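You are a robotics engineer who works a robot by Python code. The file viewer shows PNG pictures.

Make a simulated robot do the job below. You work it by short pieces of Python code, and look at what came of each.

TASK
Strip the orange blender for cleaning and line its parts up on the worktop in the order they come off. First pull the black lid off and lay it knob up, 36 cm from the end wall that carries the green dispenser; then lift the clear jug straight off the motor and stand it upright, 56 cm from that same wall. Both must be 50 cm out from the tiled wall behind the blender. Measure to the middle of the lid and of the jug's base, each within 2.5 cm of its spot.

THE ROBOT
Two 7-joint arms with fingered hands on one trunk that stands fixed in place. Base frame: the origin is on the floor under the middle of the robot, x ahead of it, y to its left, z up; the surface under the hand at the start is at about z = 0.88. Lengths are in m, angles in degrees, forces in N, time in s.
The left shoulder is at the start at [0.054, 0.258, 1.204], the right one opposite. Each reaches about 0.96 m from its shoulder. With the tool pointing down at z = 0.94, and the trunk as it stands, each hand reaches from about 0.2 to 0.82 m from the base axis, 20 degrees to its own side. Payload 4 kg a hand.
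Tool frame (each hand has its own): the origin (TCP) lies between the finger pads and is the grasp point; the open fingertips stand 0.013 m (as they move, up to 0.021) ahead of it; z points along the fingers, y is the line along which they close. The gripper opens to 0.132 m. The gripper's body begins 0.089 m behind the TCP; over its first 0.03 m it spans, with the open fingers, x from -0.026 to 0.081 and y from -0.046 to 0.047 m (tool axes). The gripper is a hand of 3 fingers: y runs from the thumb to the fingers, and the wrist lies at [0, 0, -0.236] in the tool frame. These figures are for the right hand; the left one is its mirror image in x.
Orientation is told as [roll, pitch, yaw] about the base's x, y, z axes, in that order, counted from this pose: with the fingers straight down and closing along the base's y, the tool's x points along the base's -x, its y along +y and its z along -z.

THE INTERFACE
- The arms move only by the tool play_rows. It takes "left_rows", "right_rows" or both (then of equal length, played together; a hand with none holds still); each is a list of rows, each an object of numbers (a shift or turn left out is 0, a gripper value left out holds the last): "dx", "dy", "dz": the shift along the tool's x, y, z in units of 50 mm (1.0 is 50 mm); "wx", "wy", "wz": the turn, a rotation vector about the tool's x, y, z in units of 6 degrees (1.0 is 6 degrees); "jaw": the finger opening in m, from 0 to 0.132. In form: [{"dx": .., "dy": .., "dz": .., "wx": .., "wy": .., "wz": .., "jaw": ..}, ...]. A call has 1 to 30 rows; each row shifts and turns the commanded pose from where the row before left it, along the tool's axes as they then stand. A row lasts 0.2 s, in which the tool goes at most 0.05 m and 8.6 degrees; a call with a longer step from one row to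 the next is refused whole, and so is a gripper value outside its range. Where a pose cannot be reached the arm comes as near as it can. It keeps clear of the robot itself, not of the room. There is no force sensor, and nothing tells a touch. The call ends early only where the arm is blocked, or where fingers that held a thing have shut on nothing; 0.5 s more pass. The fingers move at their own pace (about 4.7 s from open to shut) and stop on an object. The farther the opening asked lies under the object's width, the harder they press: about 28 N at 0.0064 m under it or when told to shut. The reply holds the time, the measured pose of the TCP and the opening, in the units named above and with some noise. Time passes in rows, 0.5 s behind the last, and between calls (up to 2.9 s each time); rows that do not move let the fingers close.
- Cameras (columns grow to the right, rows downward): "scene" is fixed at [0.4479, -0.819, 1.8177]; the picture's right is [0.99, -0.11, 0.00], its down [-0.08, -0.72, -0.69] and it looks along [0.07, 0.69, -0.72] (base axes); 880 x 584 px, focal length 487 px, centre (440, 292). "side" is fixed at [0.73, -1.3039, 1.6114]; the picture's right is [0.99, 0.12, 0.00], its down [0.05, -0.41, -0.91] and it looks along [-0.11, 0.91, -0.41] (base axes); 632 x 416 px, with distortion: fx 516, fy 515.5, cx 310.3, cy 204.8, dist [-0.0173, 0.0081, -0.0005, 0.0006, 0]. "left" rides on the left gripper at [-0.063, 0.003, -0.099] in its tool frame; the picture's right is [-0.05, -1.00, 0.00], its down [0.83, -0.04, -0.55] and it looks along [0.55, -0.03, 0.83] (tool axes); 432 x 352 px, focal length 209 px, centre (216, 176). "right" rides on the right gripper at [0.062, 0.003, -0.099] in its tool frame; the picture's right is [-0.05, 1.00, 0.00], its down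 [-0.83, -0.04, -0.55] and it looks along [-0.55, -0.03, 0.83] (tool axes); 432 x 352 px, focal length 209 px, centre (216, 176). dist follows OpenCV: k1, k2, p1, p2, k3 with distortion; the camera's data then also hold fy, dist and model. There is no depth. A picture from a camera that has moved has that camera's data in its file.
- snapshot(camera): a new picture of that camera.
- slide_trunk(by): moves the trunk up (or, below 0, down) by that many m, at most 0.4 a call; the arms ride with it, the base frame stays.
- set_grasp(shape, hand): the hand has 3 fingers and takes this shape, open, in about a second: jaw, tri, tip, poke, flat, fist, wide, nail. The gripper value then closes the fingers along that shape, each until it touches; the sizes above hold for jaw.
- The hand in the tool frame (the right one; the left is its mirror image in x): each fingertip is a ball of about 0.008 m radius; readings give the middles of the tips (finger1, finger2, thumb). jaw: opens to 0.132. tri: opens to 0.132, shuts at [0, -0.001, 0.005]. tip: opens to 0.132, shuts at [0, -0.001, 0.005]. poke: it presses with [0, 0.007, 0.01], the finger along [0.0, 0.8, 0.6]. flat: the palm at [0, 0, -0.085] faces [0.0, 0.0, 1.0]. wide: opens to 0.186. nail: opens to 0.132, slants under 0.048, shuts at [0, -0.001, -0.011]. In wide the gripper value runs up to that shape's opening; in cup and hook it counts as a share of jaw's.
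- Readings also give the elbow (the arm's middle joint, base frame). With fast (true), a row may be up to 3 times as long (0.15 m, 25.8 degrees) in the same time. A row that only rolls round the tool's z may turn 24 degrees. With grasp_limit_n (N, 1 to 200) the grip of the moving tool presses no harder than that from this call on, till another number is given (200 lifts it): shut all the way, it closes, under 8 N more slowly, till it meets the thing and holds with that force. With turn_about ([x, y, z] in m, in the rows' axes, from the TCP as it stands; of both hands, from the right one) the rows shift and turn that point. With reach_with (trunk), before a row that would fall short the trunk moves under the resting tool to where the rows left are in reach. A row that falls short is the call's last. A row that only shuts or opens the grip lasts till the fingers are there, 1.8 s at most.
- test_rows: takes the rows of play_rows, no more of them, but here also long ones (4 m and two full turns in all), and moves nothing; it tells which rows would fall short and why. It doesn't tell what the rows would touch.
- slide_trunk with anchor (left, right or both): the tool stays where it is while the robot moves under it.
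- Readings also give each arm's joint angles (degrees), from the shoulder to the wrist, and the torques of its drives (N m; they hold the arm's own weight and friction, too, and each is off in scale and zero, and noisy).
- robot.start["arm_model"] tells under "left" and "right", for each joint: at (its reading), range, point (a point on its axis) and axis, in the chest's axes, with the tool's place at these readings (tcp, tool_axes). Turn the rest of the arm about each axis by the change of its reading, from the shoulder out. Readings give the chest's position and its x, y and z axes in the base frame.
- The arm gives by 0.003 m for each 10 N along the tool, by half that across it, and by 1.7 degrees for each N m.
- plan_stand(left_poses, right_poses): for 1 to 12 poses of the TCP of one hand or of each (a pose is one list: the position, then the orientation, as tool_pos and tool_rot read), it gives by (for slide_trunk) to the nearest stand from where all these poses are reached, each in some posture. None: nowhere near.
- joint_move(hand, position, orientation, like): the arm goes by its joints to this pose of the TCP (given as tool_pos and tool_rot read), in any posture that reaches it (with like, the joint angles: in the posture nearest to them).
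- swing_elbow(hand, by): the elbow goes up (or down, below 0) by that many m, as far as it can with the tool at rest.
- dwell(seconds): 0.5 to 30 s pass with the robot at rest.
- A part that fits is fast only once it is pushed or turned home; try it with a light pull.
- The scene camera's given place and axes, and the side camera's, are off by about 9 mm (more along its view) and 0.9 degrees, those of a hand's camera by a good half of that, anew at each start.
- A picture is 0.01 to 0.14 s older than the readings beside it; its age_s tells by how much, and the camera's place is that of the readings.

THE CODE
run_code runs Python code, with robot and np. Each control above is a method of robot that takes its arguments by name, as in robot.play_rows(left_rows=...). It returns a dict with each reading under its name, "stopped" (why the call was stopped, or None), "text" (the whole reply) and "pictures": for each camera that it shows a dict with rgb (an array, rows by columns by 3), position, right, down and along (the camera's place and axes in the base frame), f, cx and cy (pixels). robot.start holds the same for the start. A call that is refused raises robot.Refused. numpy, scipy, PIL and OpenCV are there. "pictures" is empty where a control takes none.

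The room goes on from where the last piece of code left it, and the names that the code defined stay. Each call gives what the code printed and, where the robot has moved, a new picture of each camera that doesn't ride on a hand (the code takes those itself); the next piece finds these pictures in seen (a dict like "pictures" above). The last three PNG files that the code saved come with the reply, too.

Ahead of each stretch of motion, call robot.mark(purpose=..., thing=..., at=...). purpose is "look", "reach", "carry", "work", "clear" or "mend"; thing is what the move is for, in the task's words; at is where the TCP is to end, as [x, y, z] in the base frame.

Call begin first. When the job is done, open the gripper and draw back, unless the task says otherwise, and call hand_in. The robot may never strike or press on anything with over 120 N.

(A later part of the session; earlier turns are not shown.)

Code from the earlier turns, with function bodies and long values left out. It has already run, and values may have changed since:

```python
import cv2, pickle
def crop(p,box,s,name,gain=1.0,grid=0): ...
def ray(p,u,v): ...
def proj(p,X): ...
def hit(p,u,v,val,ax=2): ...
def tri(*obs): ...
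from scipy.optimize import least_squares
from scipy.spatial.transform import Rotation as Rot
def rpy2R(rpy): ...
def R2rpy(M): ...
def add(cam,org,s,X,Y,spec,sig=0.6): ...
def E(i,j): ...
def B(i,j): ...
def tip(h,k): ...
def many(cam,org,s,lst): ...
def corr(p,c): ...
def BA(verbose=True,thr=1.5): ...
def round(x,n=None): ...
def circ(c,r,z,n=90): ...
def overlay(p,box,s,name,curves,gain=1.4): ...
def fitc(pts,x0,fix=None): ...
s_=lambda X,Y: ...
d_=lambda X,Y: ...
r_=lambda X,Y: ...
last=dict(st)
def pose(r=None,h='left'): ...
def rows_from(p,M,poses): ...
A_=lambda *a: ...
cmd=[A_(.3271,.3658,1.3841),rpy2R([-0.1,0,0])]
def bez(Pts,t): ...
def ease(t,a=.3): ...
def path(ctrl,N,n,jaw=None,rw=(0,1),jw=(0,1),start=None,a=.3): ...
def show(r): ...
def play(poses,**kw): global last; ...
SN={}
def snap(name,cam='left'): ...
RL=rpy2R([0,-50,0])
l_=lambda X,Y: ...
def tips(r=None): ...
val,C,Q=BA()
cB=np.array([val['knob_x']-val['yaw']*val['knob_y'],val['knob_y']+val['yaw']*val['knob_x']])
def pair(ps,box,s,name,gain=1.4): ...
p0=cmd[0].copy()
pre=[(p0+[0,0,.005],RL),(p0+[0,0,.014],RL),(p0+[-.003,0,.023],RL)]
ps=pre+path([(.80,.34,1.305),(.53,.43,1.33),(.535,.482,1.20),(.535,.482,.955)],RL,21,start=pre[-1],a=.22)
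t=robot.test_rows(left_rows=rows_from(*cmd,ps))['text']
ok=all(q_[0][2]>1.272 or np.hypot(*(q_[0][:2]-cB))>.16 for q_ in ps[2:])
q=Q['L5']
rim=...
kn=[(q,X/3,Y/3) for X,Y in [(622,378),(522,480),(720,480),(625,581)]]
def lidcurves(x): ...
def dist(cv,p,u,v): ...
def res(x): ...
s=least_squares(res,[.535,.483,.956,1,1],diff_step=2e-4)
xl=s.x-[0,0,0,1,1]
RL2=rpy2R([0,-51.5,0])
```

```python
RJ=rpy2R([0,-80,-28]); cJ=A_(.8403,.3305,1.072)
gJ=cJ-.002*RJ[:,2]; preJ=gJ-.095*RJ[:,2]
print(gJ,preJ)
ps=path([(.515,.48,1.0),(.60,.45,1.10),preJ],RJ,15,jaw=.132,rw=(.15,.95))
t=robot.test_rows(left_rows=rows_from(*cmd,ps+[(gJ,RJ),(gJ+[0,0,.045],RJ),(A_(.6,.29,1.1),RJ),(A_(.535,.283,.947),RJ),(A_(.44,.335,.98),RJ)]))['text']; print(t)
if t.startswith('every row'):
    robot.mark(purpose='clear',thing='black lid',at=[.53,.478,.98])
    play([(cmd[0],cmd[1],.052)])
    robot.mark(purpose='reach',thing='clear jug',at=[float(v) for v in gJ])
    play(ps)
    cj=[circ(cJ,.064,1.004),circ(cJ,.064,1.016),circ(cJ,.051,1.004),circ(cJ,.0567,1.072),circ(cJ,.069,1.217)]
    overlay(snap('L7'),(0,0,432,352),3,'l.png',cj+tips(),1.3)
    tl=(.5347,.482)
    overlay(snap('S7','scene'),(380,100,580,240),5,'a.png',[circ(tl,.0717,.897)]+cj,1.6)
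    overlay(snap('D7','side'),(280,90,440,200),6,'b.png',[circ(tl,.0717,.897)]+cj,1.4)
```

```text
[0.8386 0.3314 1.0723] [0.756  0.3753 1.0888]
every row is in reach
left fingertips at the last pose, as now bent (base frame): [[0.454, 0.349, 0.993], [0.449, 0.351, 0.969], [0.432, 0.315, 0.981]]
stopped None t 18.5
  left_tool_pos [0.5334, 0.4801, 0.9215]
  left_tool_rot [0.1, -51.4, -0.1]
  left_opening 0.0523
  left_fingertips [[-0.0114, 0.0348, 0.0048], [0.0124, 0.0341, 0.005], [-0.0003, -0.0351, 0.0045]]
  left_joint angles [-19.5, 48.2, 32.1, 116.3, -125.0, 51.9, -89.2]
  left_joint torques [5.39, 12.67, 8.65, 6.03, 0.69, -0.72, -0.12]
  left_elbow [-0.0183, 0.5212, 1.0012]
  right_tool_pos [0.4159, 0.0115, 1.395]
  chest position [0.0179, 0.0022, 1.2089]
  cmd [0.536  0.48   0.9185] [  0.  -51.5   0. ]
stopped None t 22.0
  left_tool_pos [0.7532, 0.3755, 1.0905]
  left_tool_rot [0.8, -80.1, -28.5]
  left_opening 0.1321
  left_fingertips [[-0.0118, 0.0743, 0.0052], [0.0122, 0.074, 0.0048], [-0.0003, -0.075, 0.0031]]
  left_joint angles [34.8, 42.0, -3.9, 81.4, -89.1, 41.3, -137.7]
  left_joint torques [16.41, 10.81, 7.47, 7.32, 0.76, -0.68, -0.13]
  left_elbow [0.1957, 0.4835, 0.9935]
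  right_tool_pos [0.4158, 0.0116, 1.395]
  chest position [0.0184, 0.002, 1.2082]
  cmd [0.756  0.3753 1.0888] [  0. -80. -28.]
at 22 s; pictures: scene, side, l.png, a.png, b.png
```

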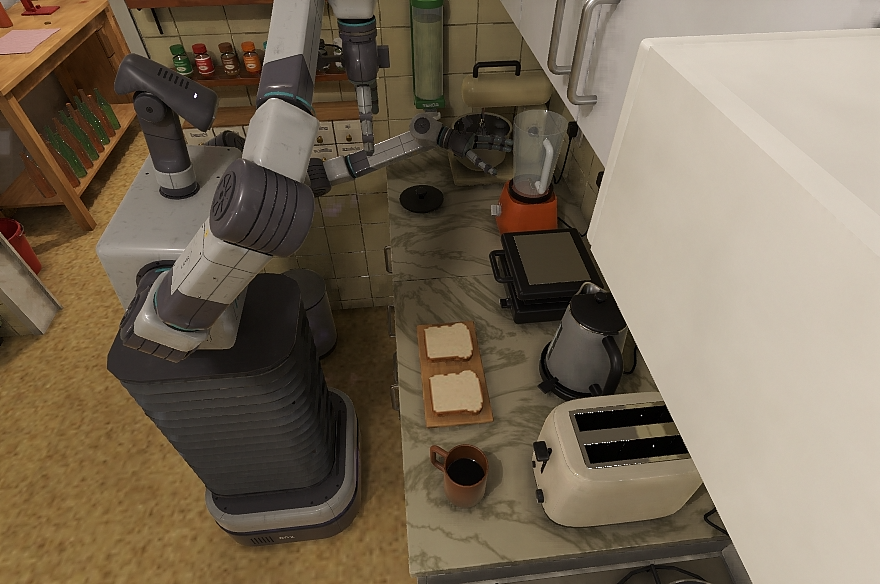

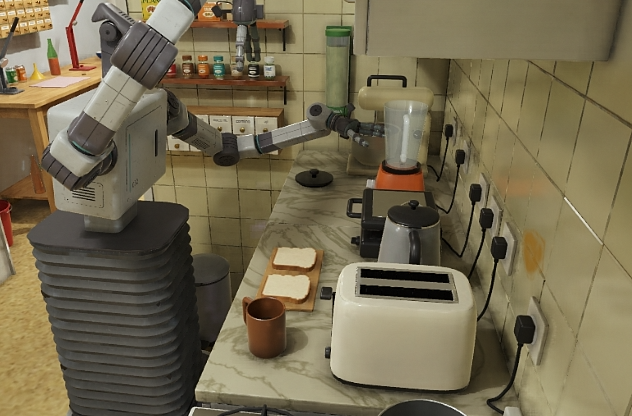

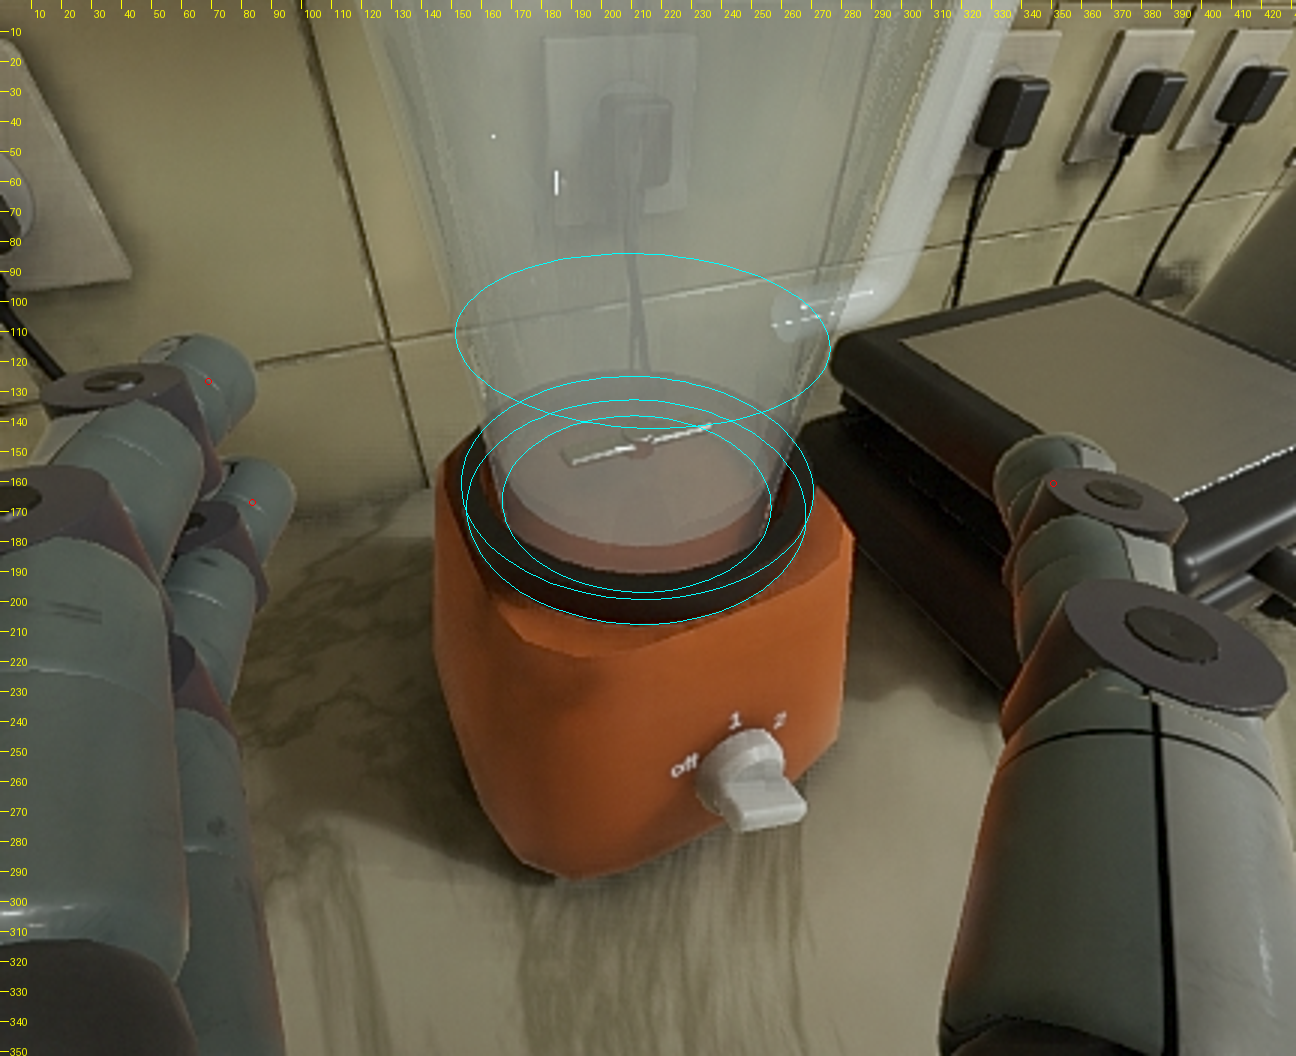

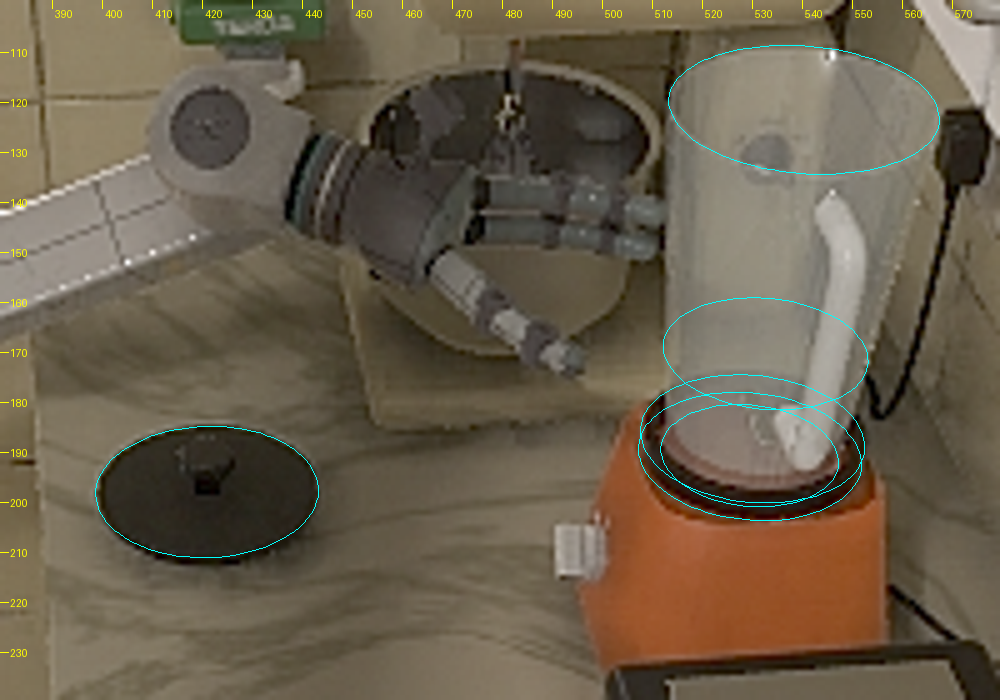

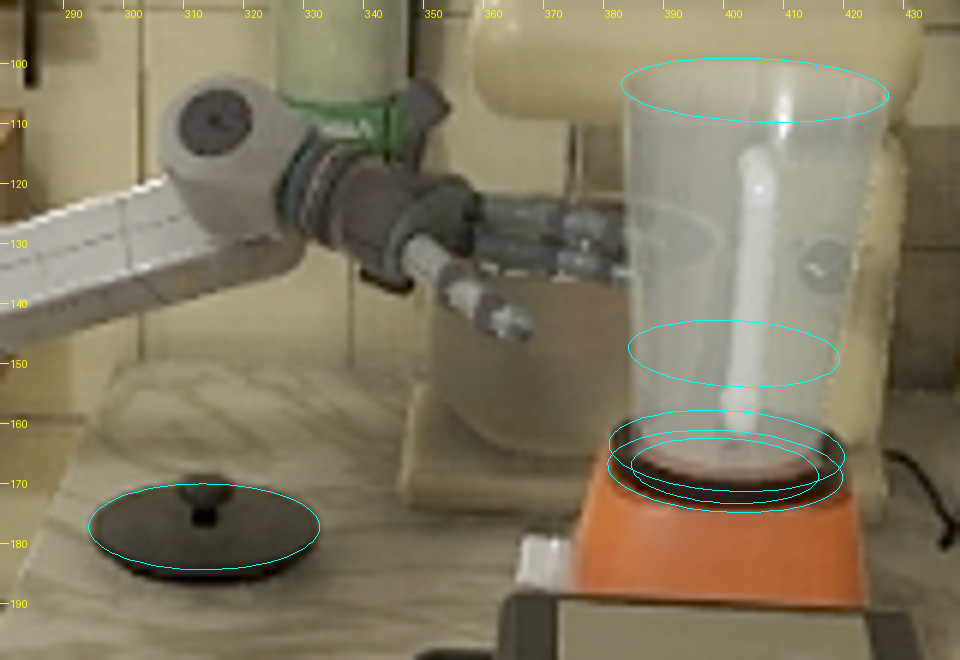

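```python
def snapavg(name,cam='left',n=8):
    ps=[robot.snapshot(camera=cam)['pictures'][cam] for i in range(n)]
    p=dict(ps[-1])
    for k in ['position','right','down','along']: p[k]=np.mean([a[k] for a in ps],0)
    p['rgb']=np.mean([a['rgb'] for a in ps],0).astype(np.uint8)
    print('spread',np.std([a['position'] for a in ps],0))
    SN[name]=(p,cam,None); Q[name]=corr(p,C[cam]); return Q[name]
q=snapavg('L8')
print(SN['L7'][0]['position'],SN['L8'][0]['position'],cmd[0]+cmd[1]@A_(-.063,.0005,-.098))
def edge_plane(q,a,b):
    o,d1=ray(q,a[0]/3,a[1]/3); o,d2=ray(q,b[0]/3,b[1]/3); n=np.cross(d1,d2); return o,n/np.linalg.norm(n)
hd=RJ[:2,2]/np.linalg.norm(RJ[:2,2]); lat=RJ[:2,1]
for z in [1.01,1.06,1.085,1.14]:
    ys=[]
    for a,b in [((360,0),(478,420)),((955,0),(797,440))]:
        o,n=edge_plane(q,a,b); nh=n[:2]/np.linalg.norm(n[:2])
        d=(n@(o-A_(cJ[0],cJ[1],z)))/np.linalg.norm(n[:2]); ys.append(d*np.sign(nh@lat))
    print(z,'offset',round(np.mean(ys),4),'r',round((ys[0]-ys[1])/2,4))
overlay(q,(100,0,340,240),5,'l.png',cj,1.3)
```

```text
spread [0. 0. 0.]
[0.6779 0.4166 1.1679] [0.6779 0.4166 1.1679] [0.6806 0.416  1.1679]
1.01 offset 0.0003 r 0.0511
1.06 offset 0.0003 r 0.0553
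1.085 offset 0.0003 r 0.0574
1.14 offset 0.0004 r 0.0621
at 22 s; pictures: l.png
```

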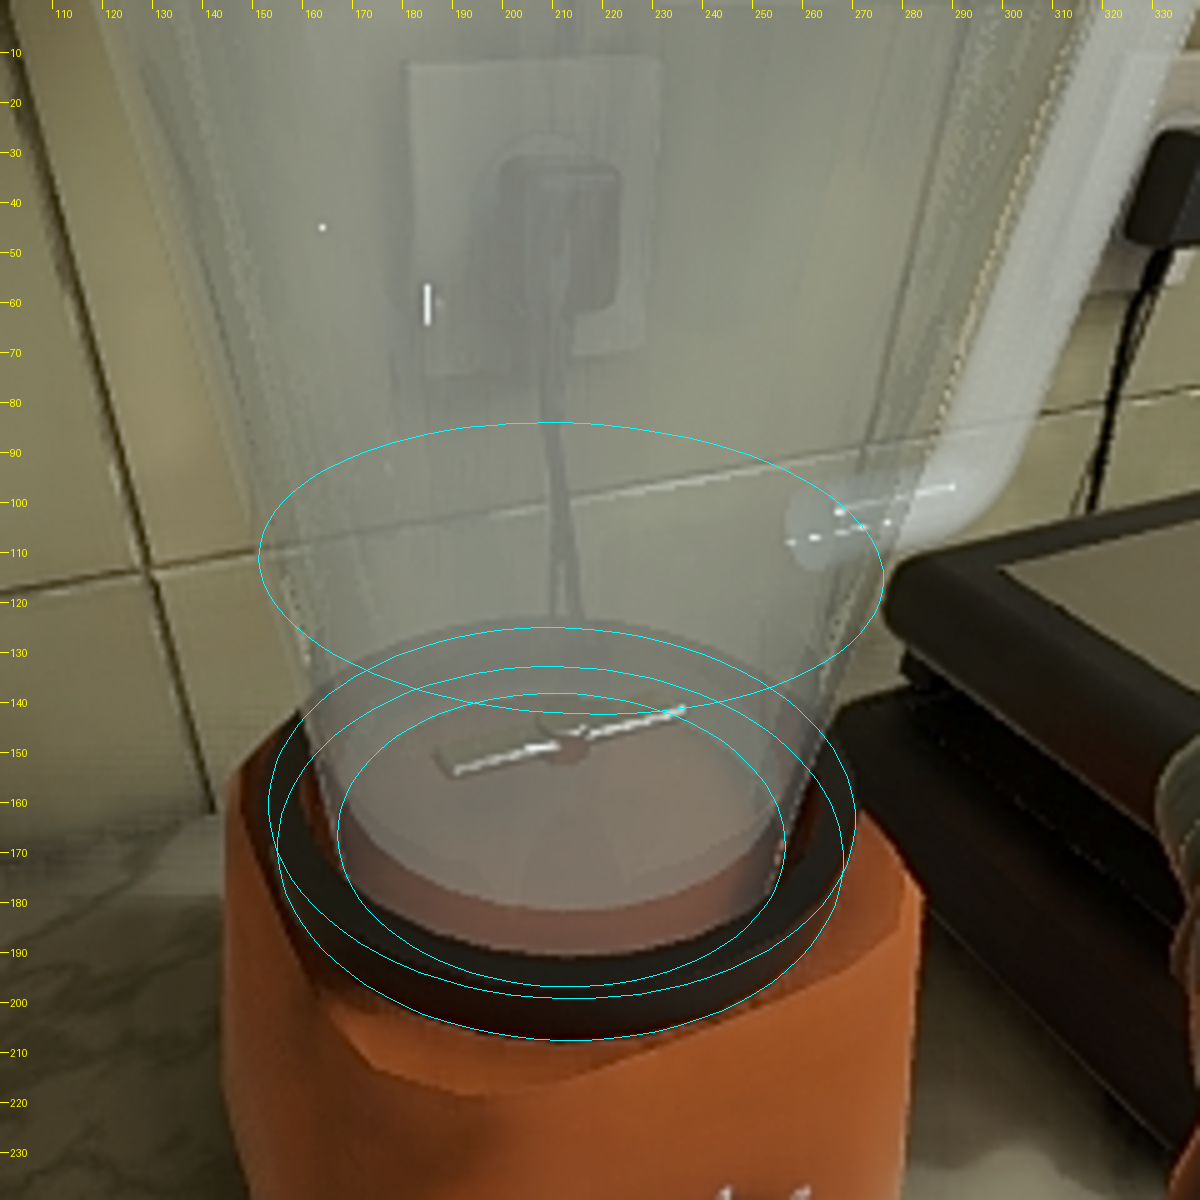

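```python
play(path([gJ+[.0015,-.0003,-.001]],RJ,8))
overlay(snap('L9'),(0,0,432,352),3,'l.png',cj[:4]+tips(),1.3)
overlay(snap('S9','scene'),(460,100,580,230),7,'a.png',tips(),1.6)
crop(snap('R9','right'),(240,140,432,330),5,'r.png',1.2,10)
p,M=pose(); print(M.T@(cJ-p))
```

```text
stopped None t 24.2
  left_tool_pos [0.8387, 0.33, 1.073]
  left_tool_rot [0.3, -80.0, -28.3]
  left_opening 0.1321
  left_fingertips [[-0.0118, 0.0743, 0.0052], [0.0122, 0.074, 0.0048], [-0.0003, -0.075, 0.0031]]
  left_joint angles [49.4, 31.7, -12.4, 63.6, -91.6, 39.2, -145.0]
  left_joint torques [19.82, 6.62, 5.81, 8.81, 0.69, -0.62, -0.08]
  left_elbow [0.2732, 0.432, 1.0104]
  right_tool_pos [0.4159, 0.0116, 1.395]
  chest position [0.0188, 0.0017, 1.2082]
  cmd [0.8401 0.3311 1.0713] [ -0. -80. -28.]
[0.0008 0.0012 0.0013]
at 24 s; pictures: scene, side, l.png, a.png, r.png
```

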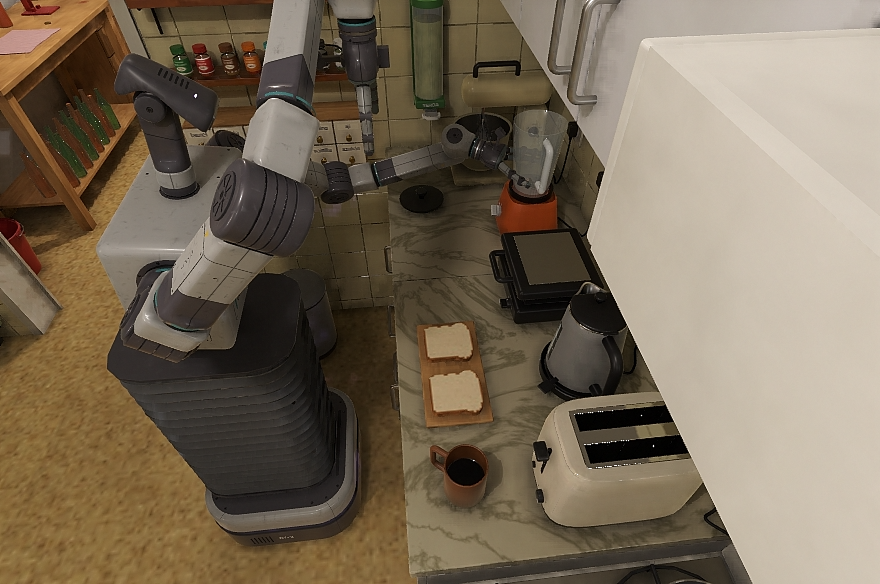

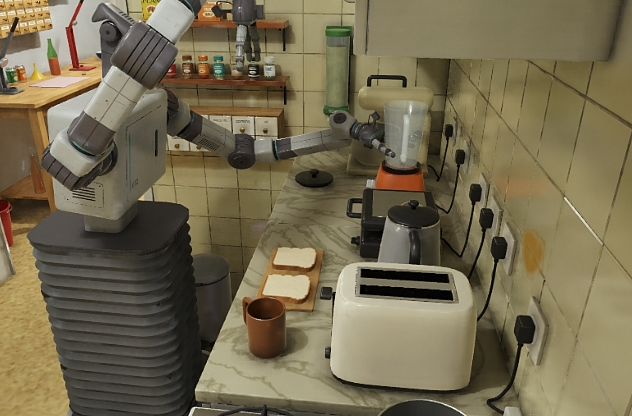

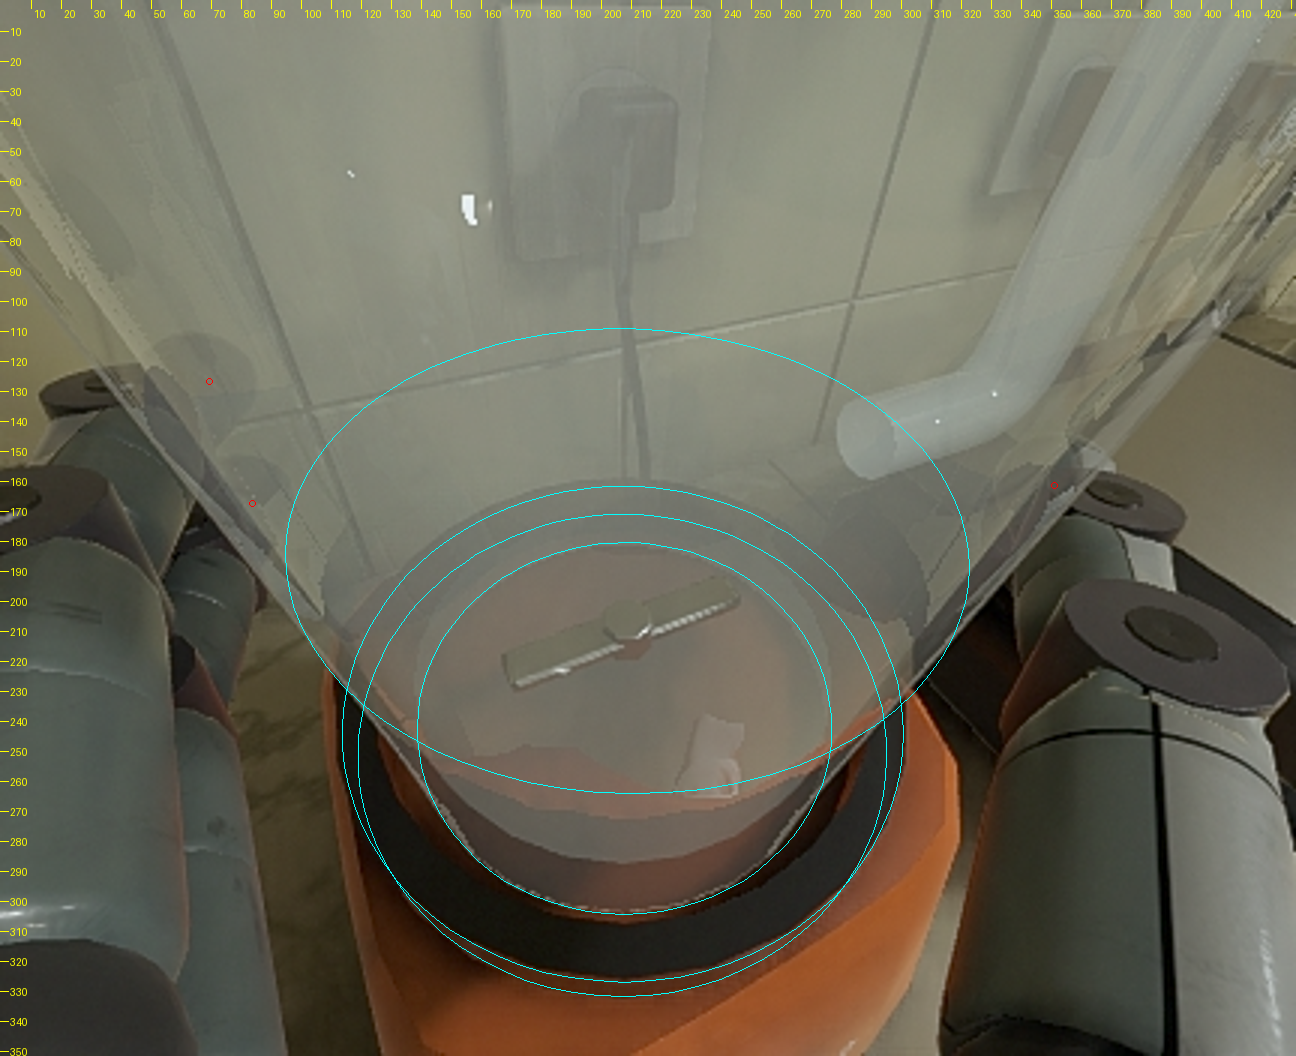

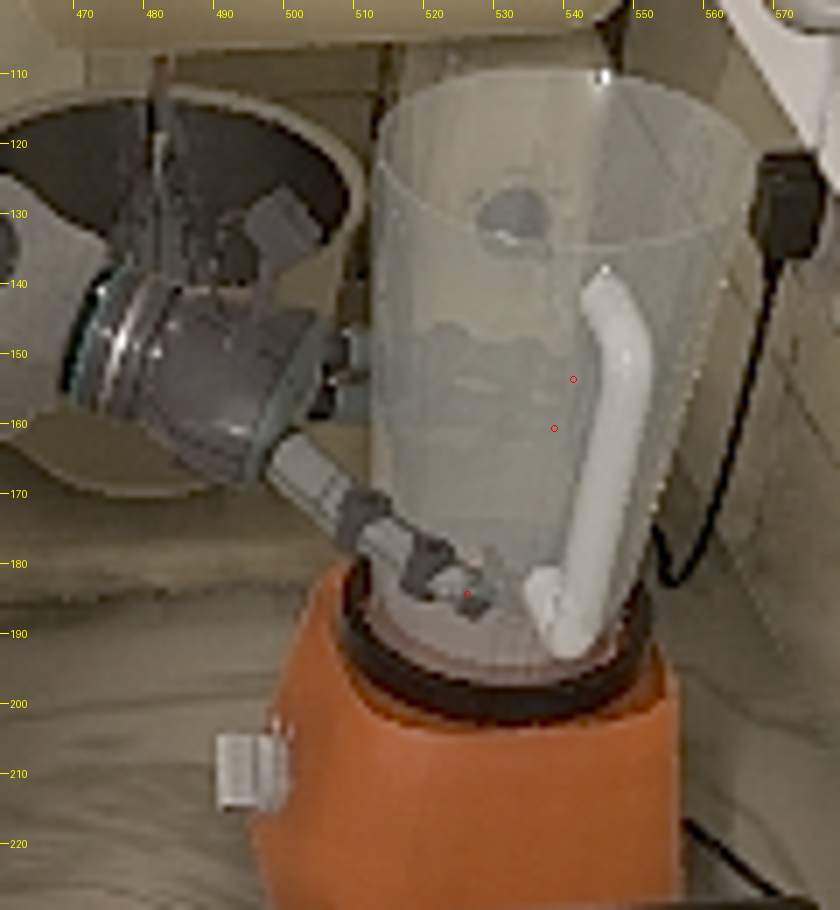

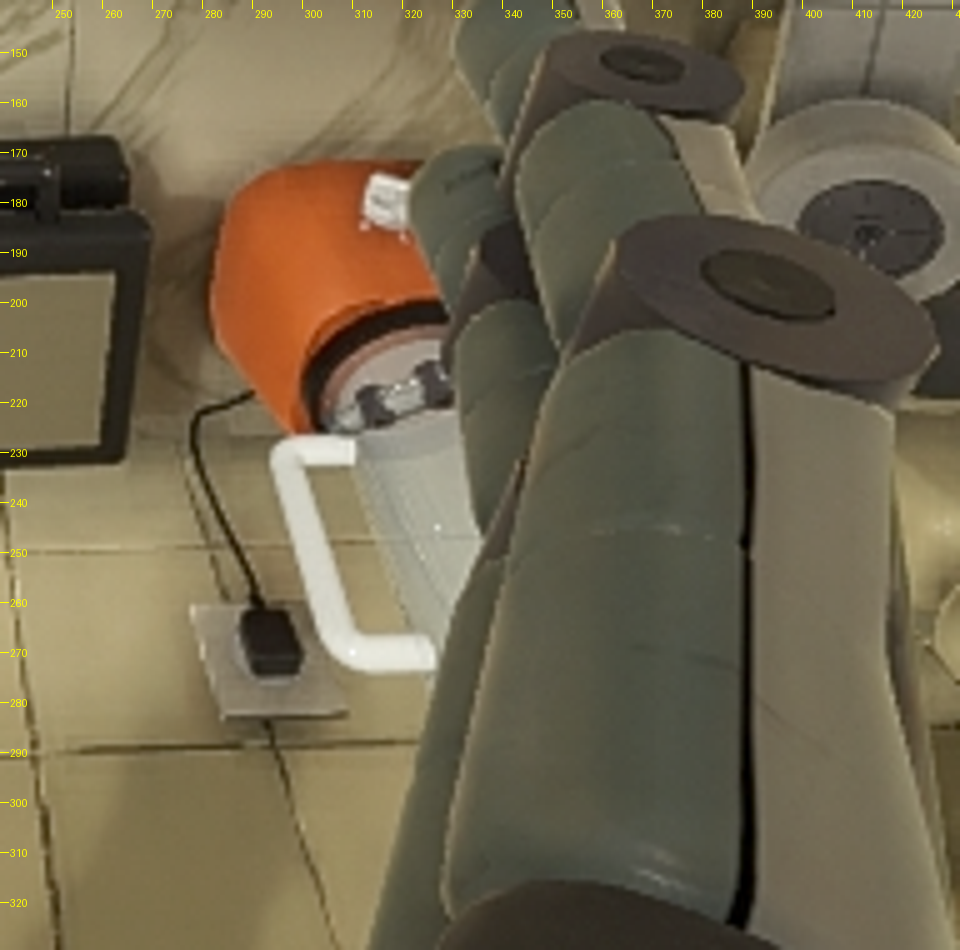

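```python
play([(cmd[0],cmd[1],0.0)])
snap('L10'); snap('D10','side')
if last['left_opening']>.1 and not last['stopped']:
    robot.mark(purpose='work',thing='clear jug',at=[.840,.331,1.115])
    play(path([cmd[0]+[0,0,.012]],RJ,4))
snap('L11'); snap('D11','side')
pair([Q['L10'],Q['L11']],(0,0,432,352),2,'l.png',1.3)
pair([Q['D7'],Q['D10'],Q['D11']],(365,90,435,190),7,'b.png',1.3)
```

```text
stopped None t 26.2
  left_tool_pos [0.8385, 0.3297, 1.073]
  left_tool_rot [0.6, -79.9, -28.4]
  left_opening 0.1072
  left_fingertips [[-0.0115, 0.0629, 0.0056], [0.0122, 0.0598, 0.0059], [0.0, -0.0584, 0.0051]]
  left_joint angles [49.3, 31.8, -12.4, 63.8, -91.7, 39.1, -144.8]
  left_joint torques [19.55, 7.14, 6.59, 8.7, 0.91, -0.73, -0.13]
  left_elbow [0.2739, 0.4307, 1.0078]
  right_tool_pos [0.4159, 0.0114, 1.395]
  chest position [0.0188, 0.0016, 1.2082]
  cmd [0.8401 0.3311 1.0713] [ -0. -80. -28.]
stopped None t 27.3
  left_tool_pos [0.8396, 0.3323, 1.0845]
  left_tool_rot [0.8, -79.8, -28.7]
  left_opening 0.1062
  left_fingertips [[-0.0123, 0.0616, 0.0059], [0.0122, 0.0598, 0.0059], [0.0, -0.0584, 0.0051]]
  left_joint angles [50.5, 32.4, -12.9, 63.9, -92.2, 39.7, -143.3]
  left_joint torques [23.33, 7.4, 8.22, 11.06, 1.59, -1.27, -0.04]
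  left_elbow [0.2731, 0.4343, 1.0132]
  right_tool_pos [0.4163, 0.0116, 1.395]
  chest position [0.0194, 0.0016, 1.2083]
  cmd [0.8401 0.3311 1.0833] [ -0. -80. -28.]
at 27 s; pictures: scene, side, l.png, b.png
```

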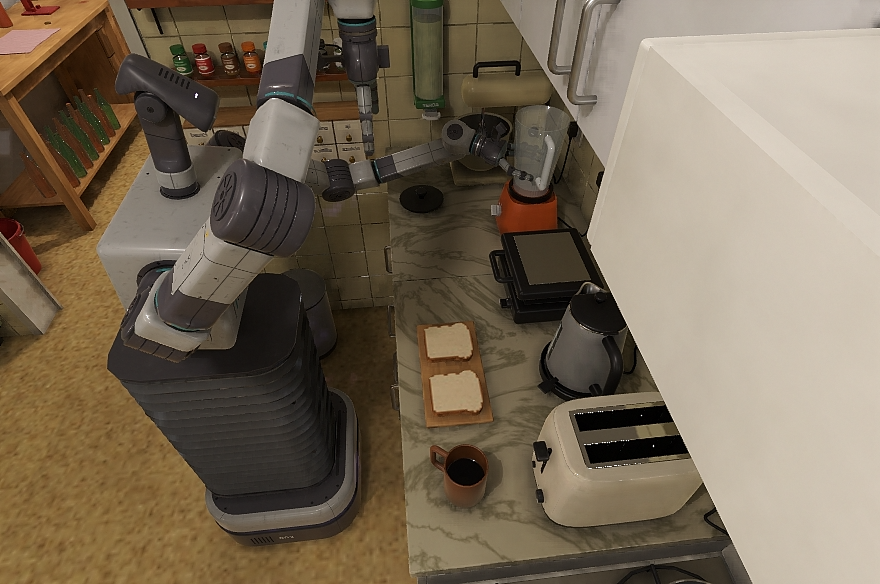

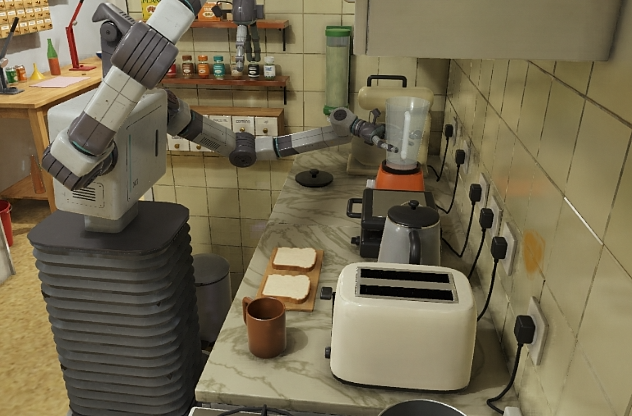

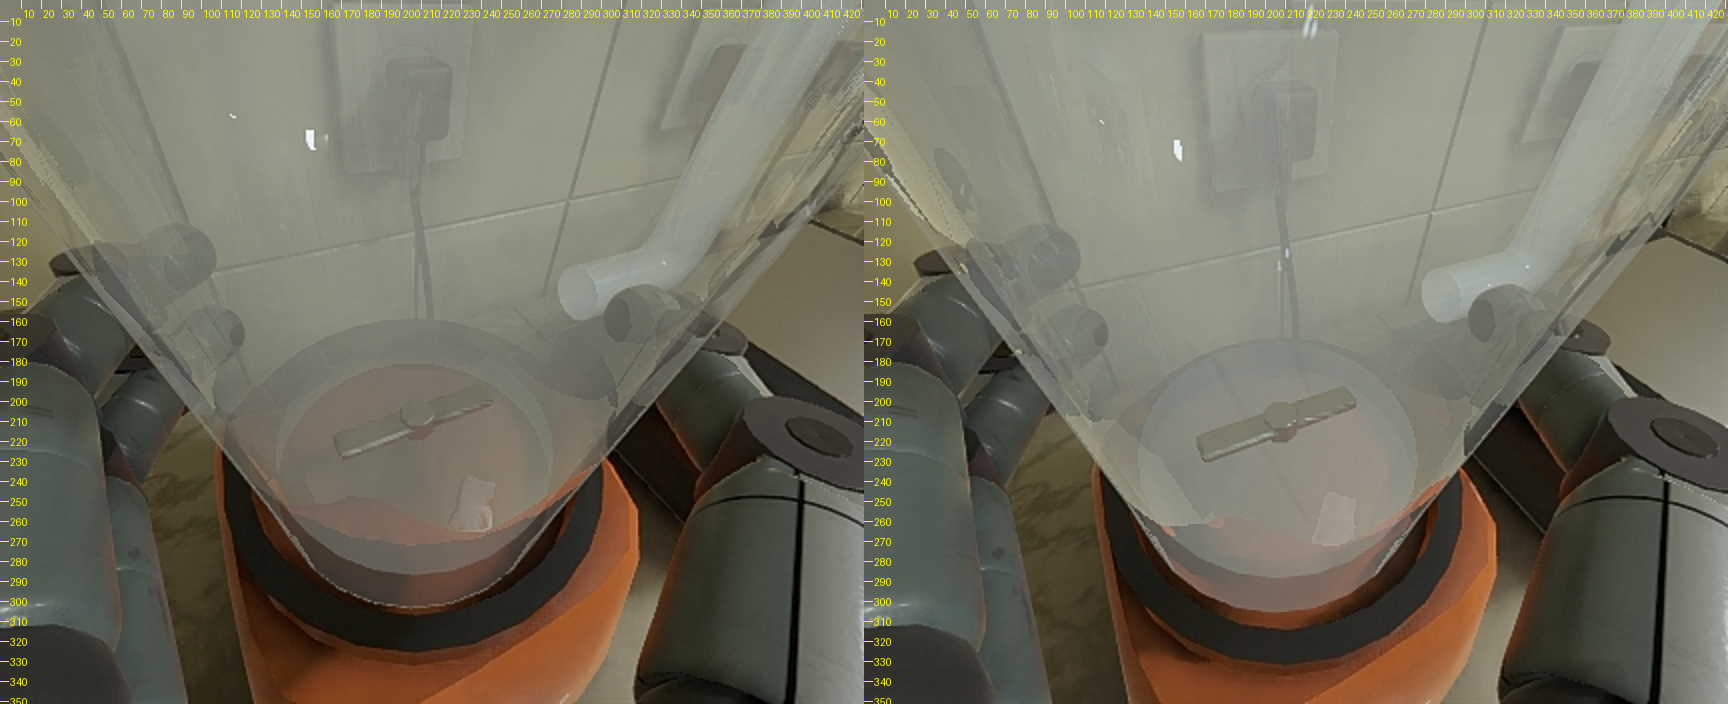

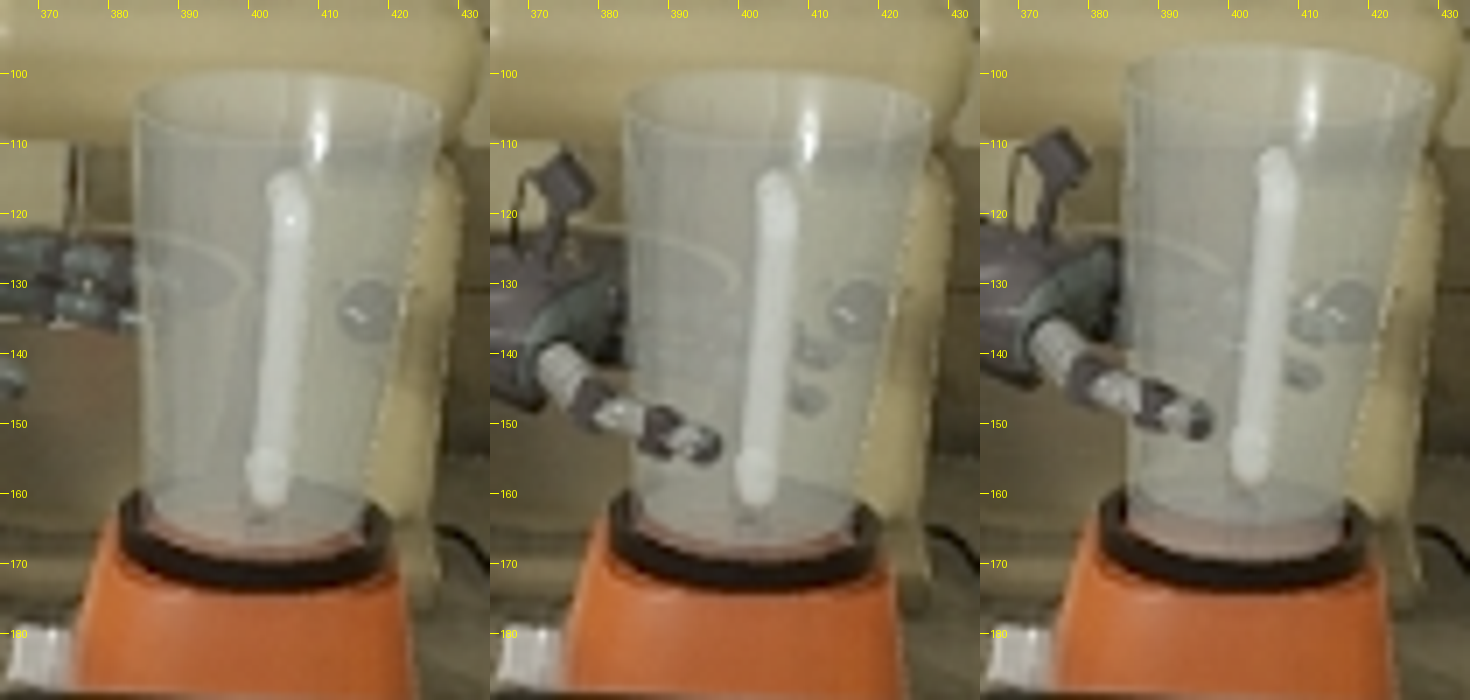

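```python
play(path([cmd[0]+[0,0,.028]],RJ,4))
snap('L12'); snap('D12','side')
pair([Q['L10'],Q['L11'],Q['L12']],(130,100,360,320),2,'l.png',1.3)
pair([Q['D10'],Q['D11'],Q['D12']],(365,80,435,190),6,'b.png',1.3)
def track(a,b,box,m=12):
    g=lambda p:cv2.resize(cv2.cvtColor(p['rgb'],cv2.COLOR_RGB2GRAY),None,fx=4,fy=4,interpolation=cv2.INTER_CUBIC).astype(np.float32)
    A,Bm=g(a),g(b); x0,y0,x1,y1=[4*v for v in box]
    r=cv2.matchTemplate(Bm[y0-4*m:y1+4*m,x0-4*m:x1+4*m],A[y0:y1,x0:x1],cv2.TM_CCOEFF_NORMED)
    _,mx,_,loc=cv2.minMaxLoc(r); return (loc[0]/4-m,loc[1]/4-m,round(mx,2))
for a,b in [('L10','L11'),('L11','L12')]: print(track(Q[a],Q[b],(165,188,250,232)),track(Q[a],Q[b],(275,125,305,160)))
```

```text
stopped None t 28.3
  left_tool_pos [0.8389, 0.3315, 1.1141]
  left_tool_rot [1.0, -80.0, -28.7]
  left_opening 0.1062
  left_fingertips [[-0.0123, 0.0616, 0.0059], [0.0122, 0.0598, 0.0059], [0.0, -0.0584, 0.0051]]
  left_joint angles [52.7, 33.2, -12.7, 65.1, -94.9, 41.6, -139.3]
  left_joint torques [23.55, 7.26, 7.87, 10.94, 1.6, -1.37, -0.03]
  left_elbow [0.2803, 0.4387, 1.0231]
  right_tool_pos [0.4163, 0.0116, 1.3949]
  chest position [0.0194, 0.0017, 1.2082]
  cmd [0.8401 0.3311 1.1113] [ -0. -80. -28.]
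(-0.25, 1.0, 0.72) (-0.25, 1.25, 0.97)
(0.0, 0.0, 0.95) (0.0, 0.0, 0.99)
at 28 s; pictures: scene, side, l.png, b.png
```

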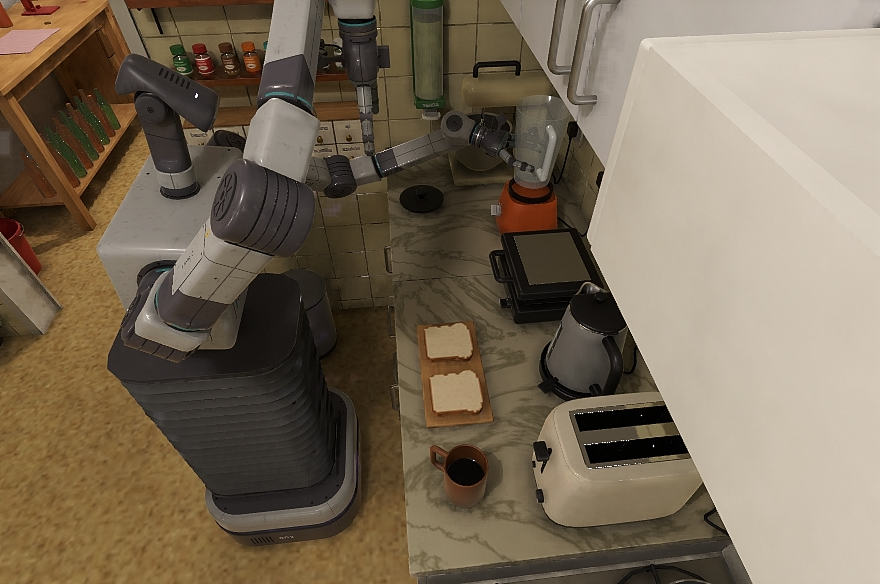

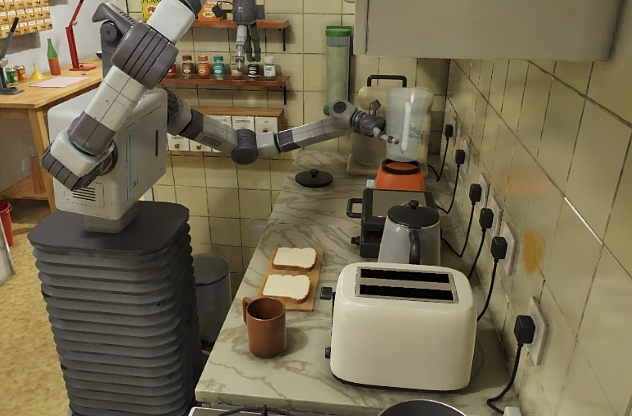

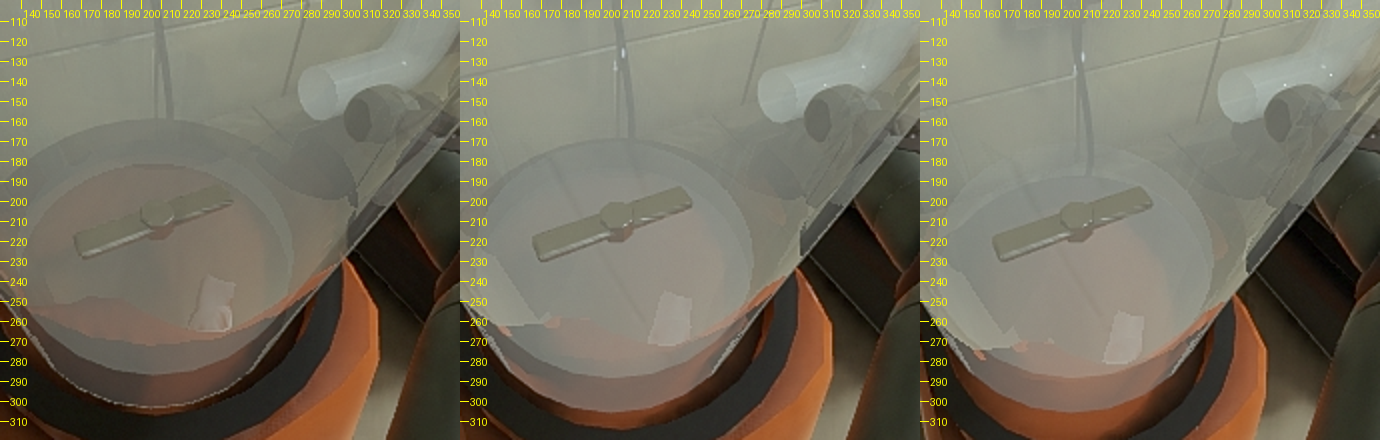

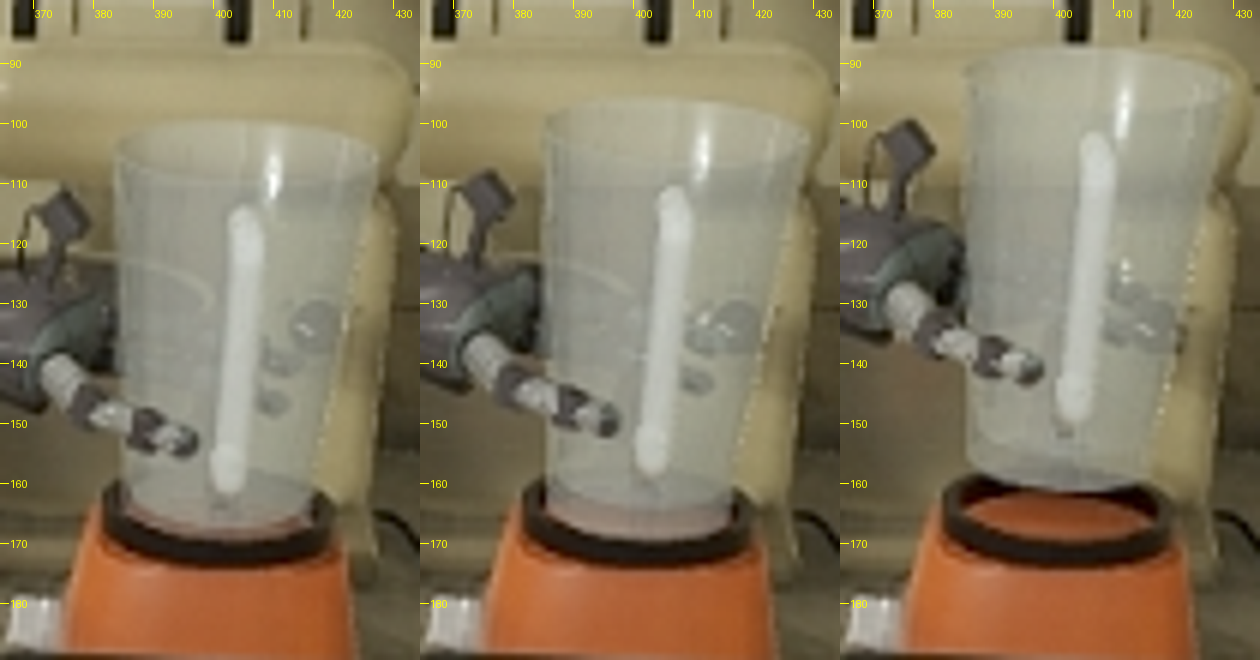

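```python
RJ2=rpy2R([0,-81,-28])
ps=path([(.76,.325,1.125),(.535,.283,1.15),(.535,.282,1.06),(.535,.282,.962)],RJ2,20)
ok=all(q_[0][2]>1.10 or q_[0][0]<.67 for q_ in ps); print(ok,[q_[0].round(3).tolist() for q_ in ps[6:13]])
t=robot.test_rows(left_rows=rows_from(*cmd,ps))['text']; print(t)
if ok and t.startswith('every row'):
    robot.mark(purpose='carry',thing='clear jug',at=[.535,.282,.947])
    play(ps)
    tj=(.534,.282); ct=[circ(tj,.051,.8796),circ(tj,.069,.8796+.213)]
    overlay(snap('L13'),(0,0,432,352),3,'l.png',ct[:1],1.3)
    overlay(snap('D13','side'),(250,110,380,230),7,'b.png',ct,1.3)
    overlay(snap('S13','scene'),(350,140,490,280),7,'a.png',ct,1.5)
    print(track(Q['L12'],Q['L13'],(165,188,250,232)),track(Q['L12'],Q['L13'],(275,125,305,160)))
```

```text
True [[0.724, 0.315, 1.122], [0.695, 0.311, 1.122], [0.666, 0.306, 1.12], [0.637, 0.301, 1.115], [0.609, 0.296, 1.107], [0.583, 0.291, 1.094], [0.561, 0.287, 1.074]]
every row is in reach
left fingertips at the last pose, as now bent (base frame): [[0.57, 0.333, 0.975], [0.566, 0.333, 0.951], [0.511, 0.227, 0.963]]
stopped None t 32.7
  left_tool_pos [0.5332, 0.282, 0.964]
  left_tool_rot [-1.7, -81.0, -26.4]
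  left_opening 0.1062
  left_fingertips [[-0.0123, 0.0616, 0.0059], [0.0122, 0.0598, 0.0059], [0.0, -0.0584, 0.0051]]
  left_joint angles [-18.2, 35.7, 11.4, 119.3, -87.1, 23.7, -146.5]
  left_joint torques [6.32, 7.99, 7.8, 11.0, 1.23, -1.29, -0.05]
  left_elbow [-0.037, 0.4635, 0.944]
  right_tool_pos [0.4162, 0.0116, 1.3949]
  chest position [0.0171, 0.0025, 1.2084]
  cmd [0.535 0.282 0.962] [  0. -81. -28.]
(0.0, 0.0, 0.87) (0.0, 0.25, 0.95)
at 33 s; pictures: scene, side, l.png, b.png, a.png
```

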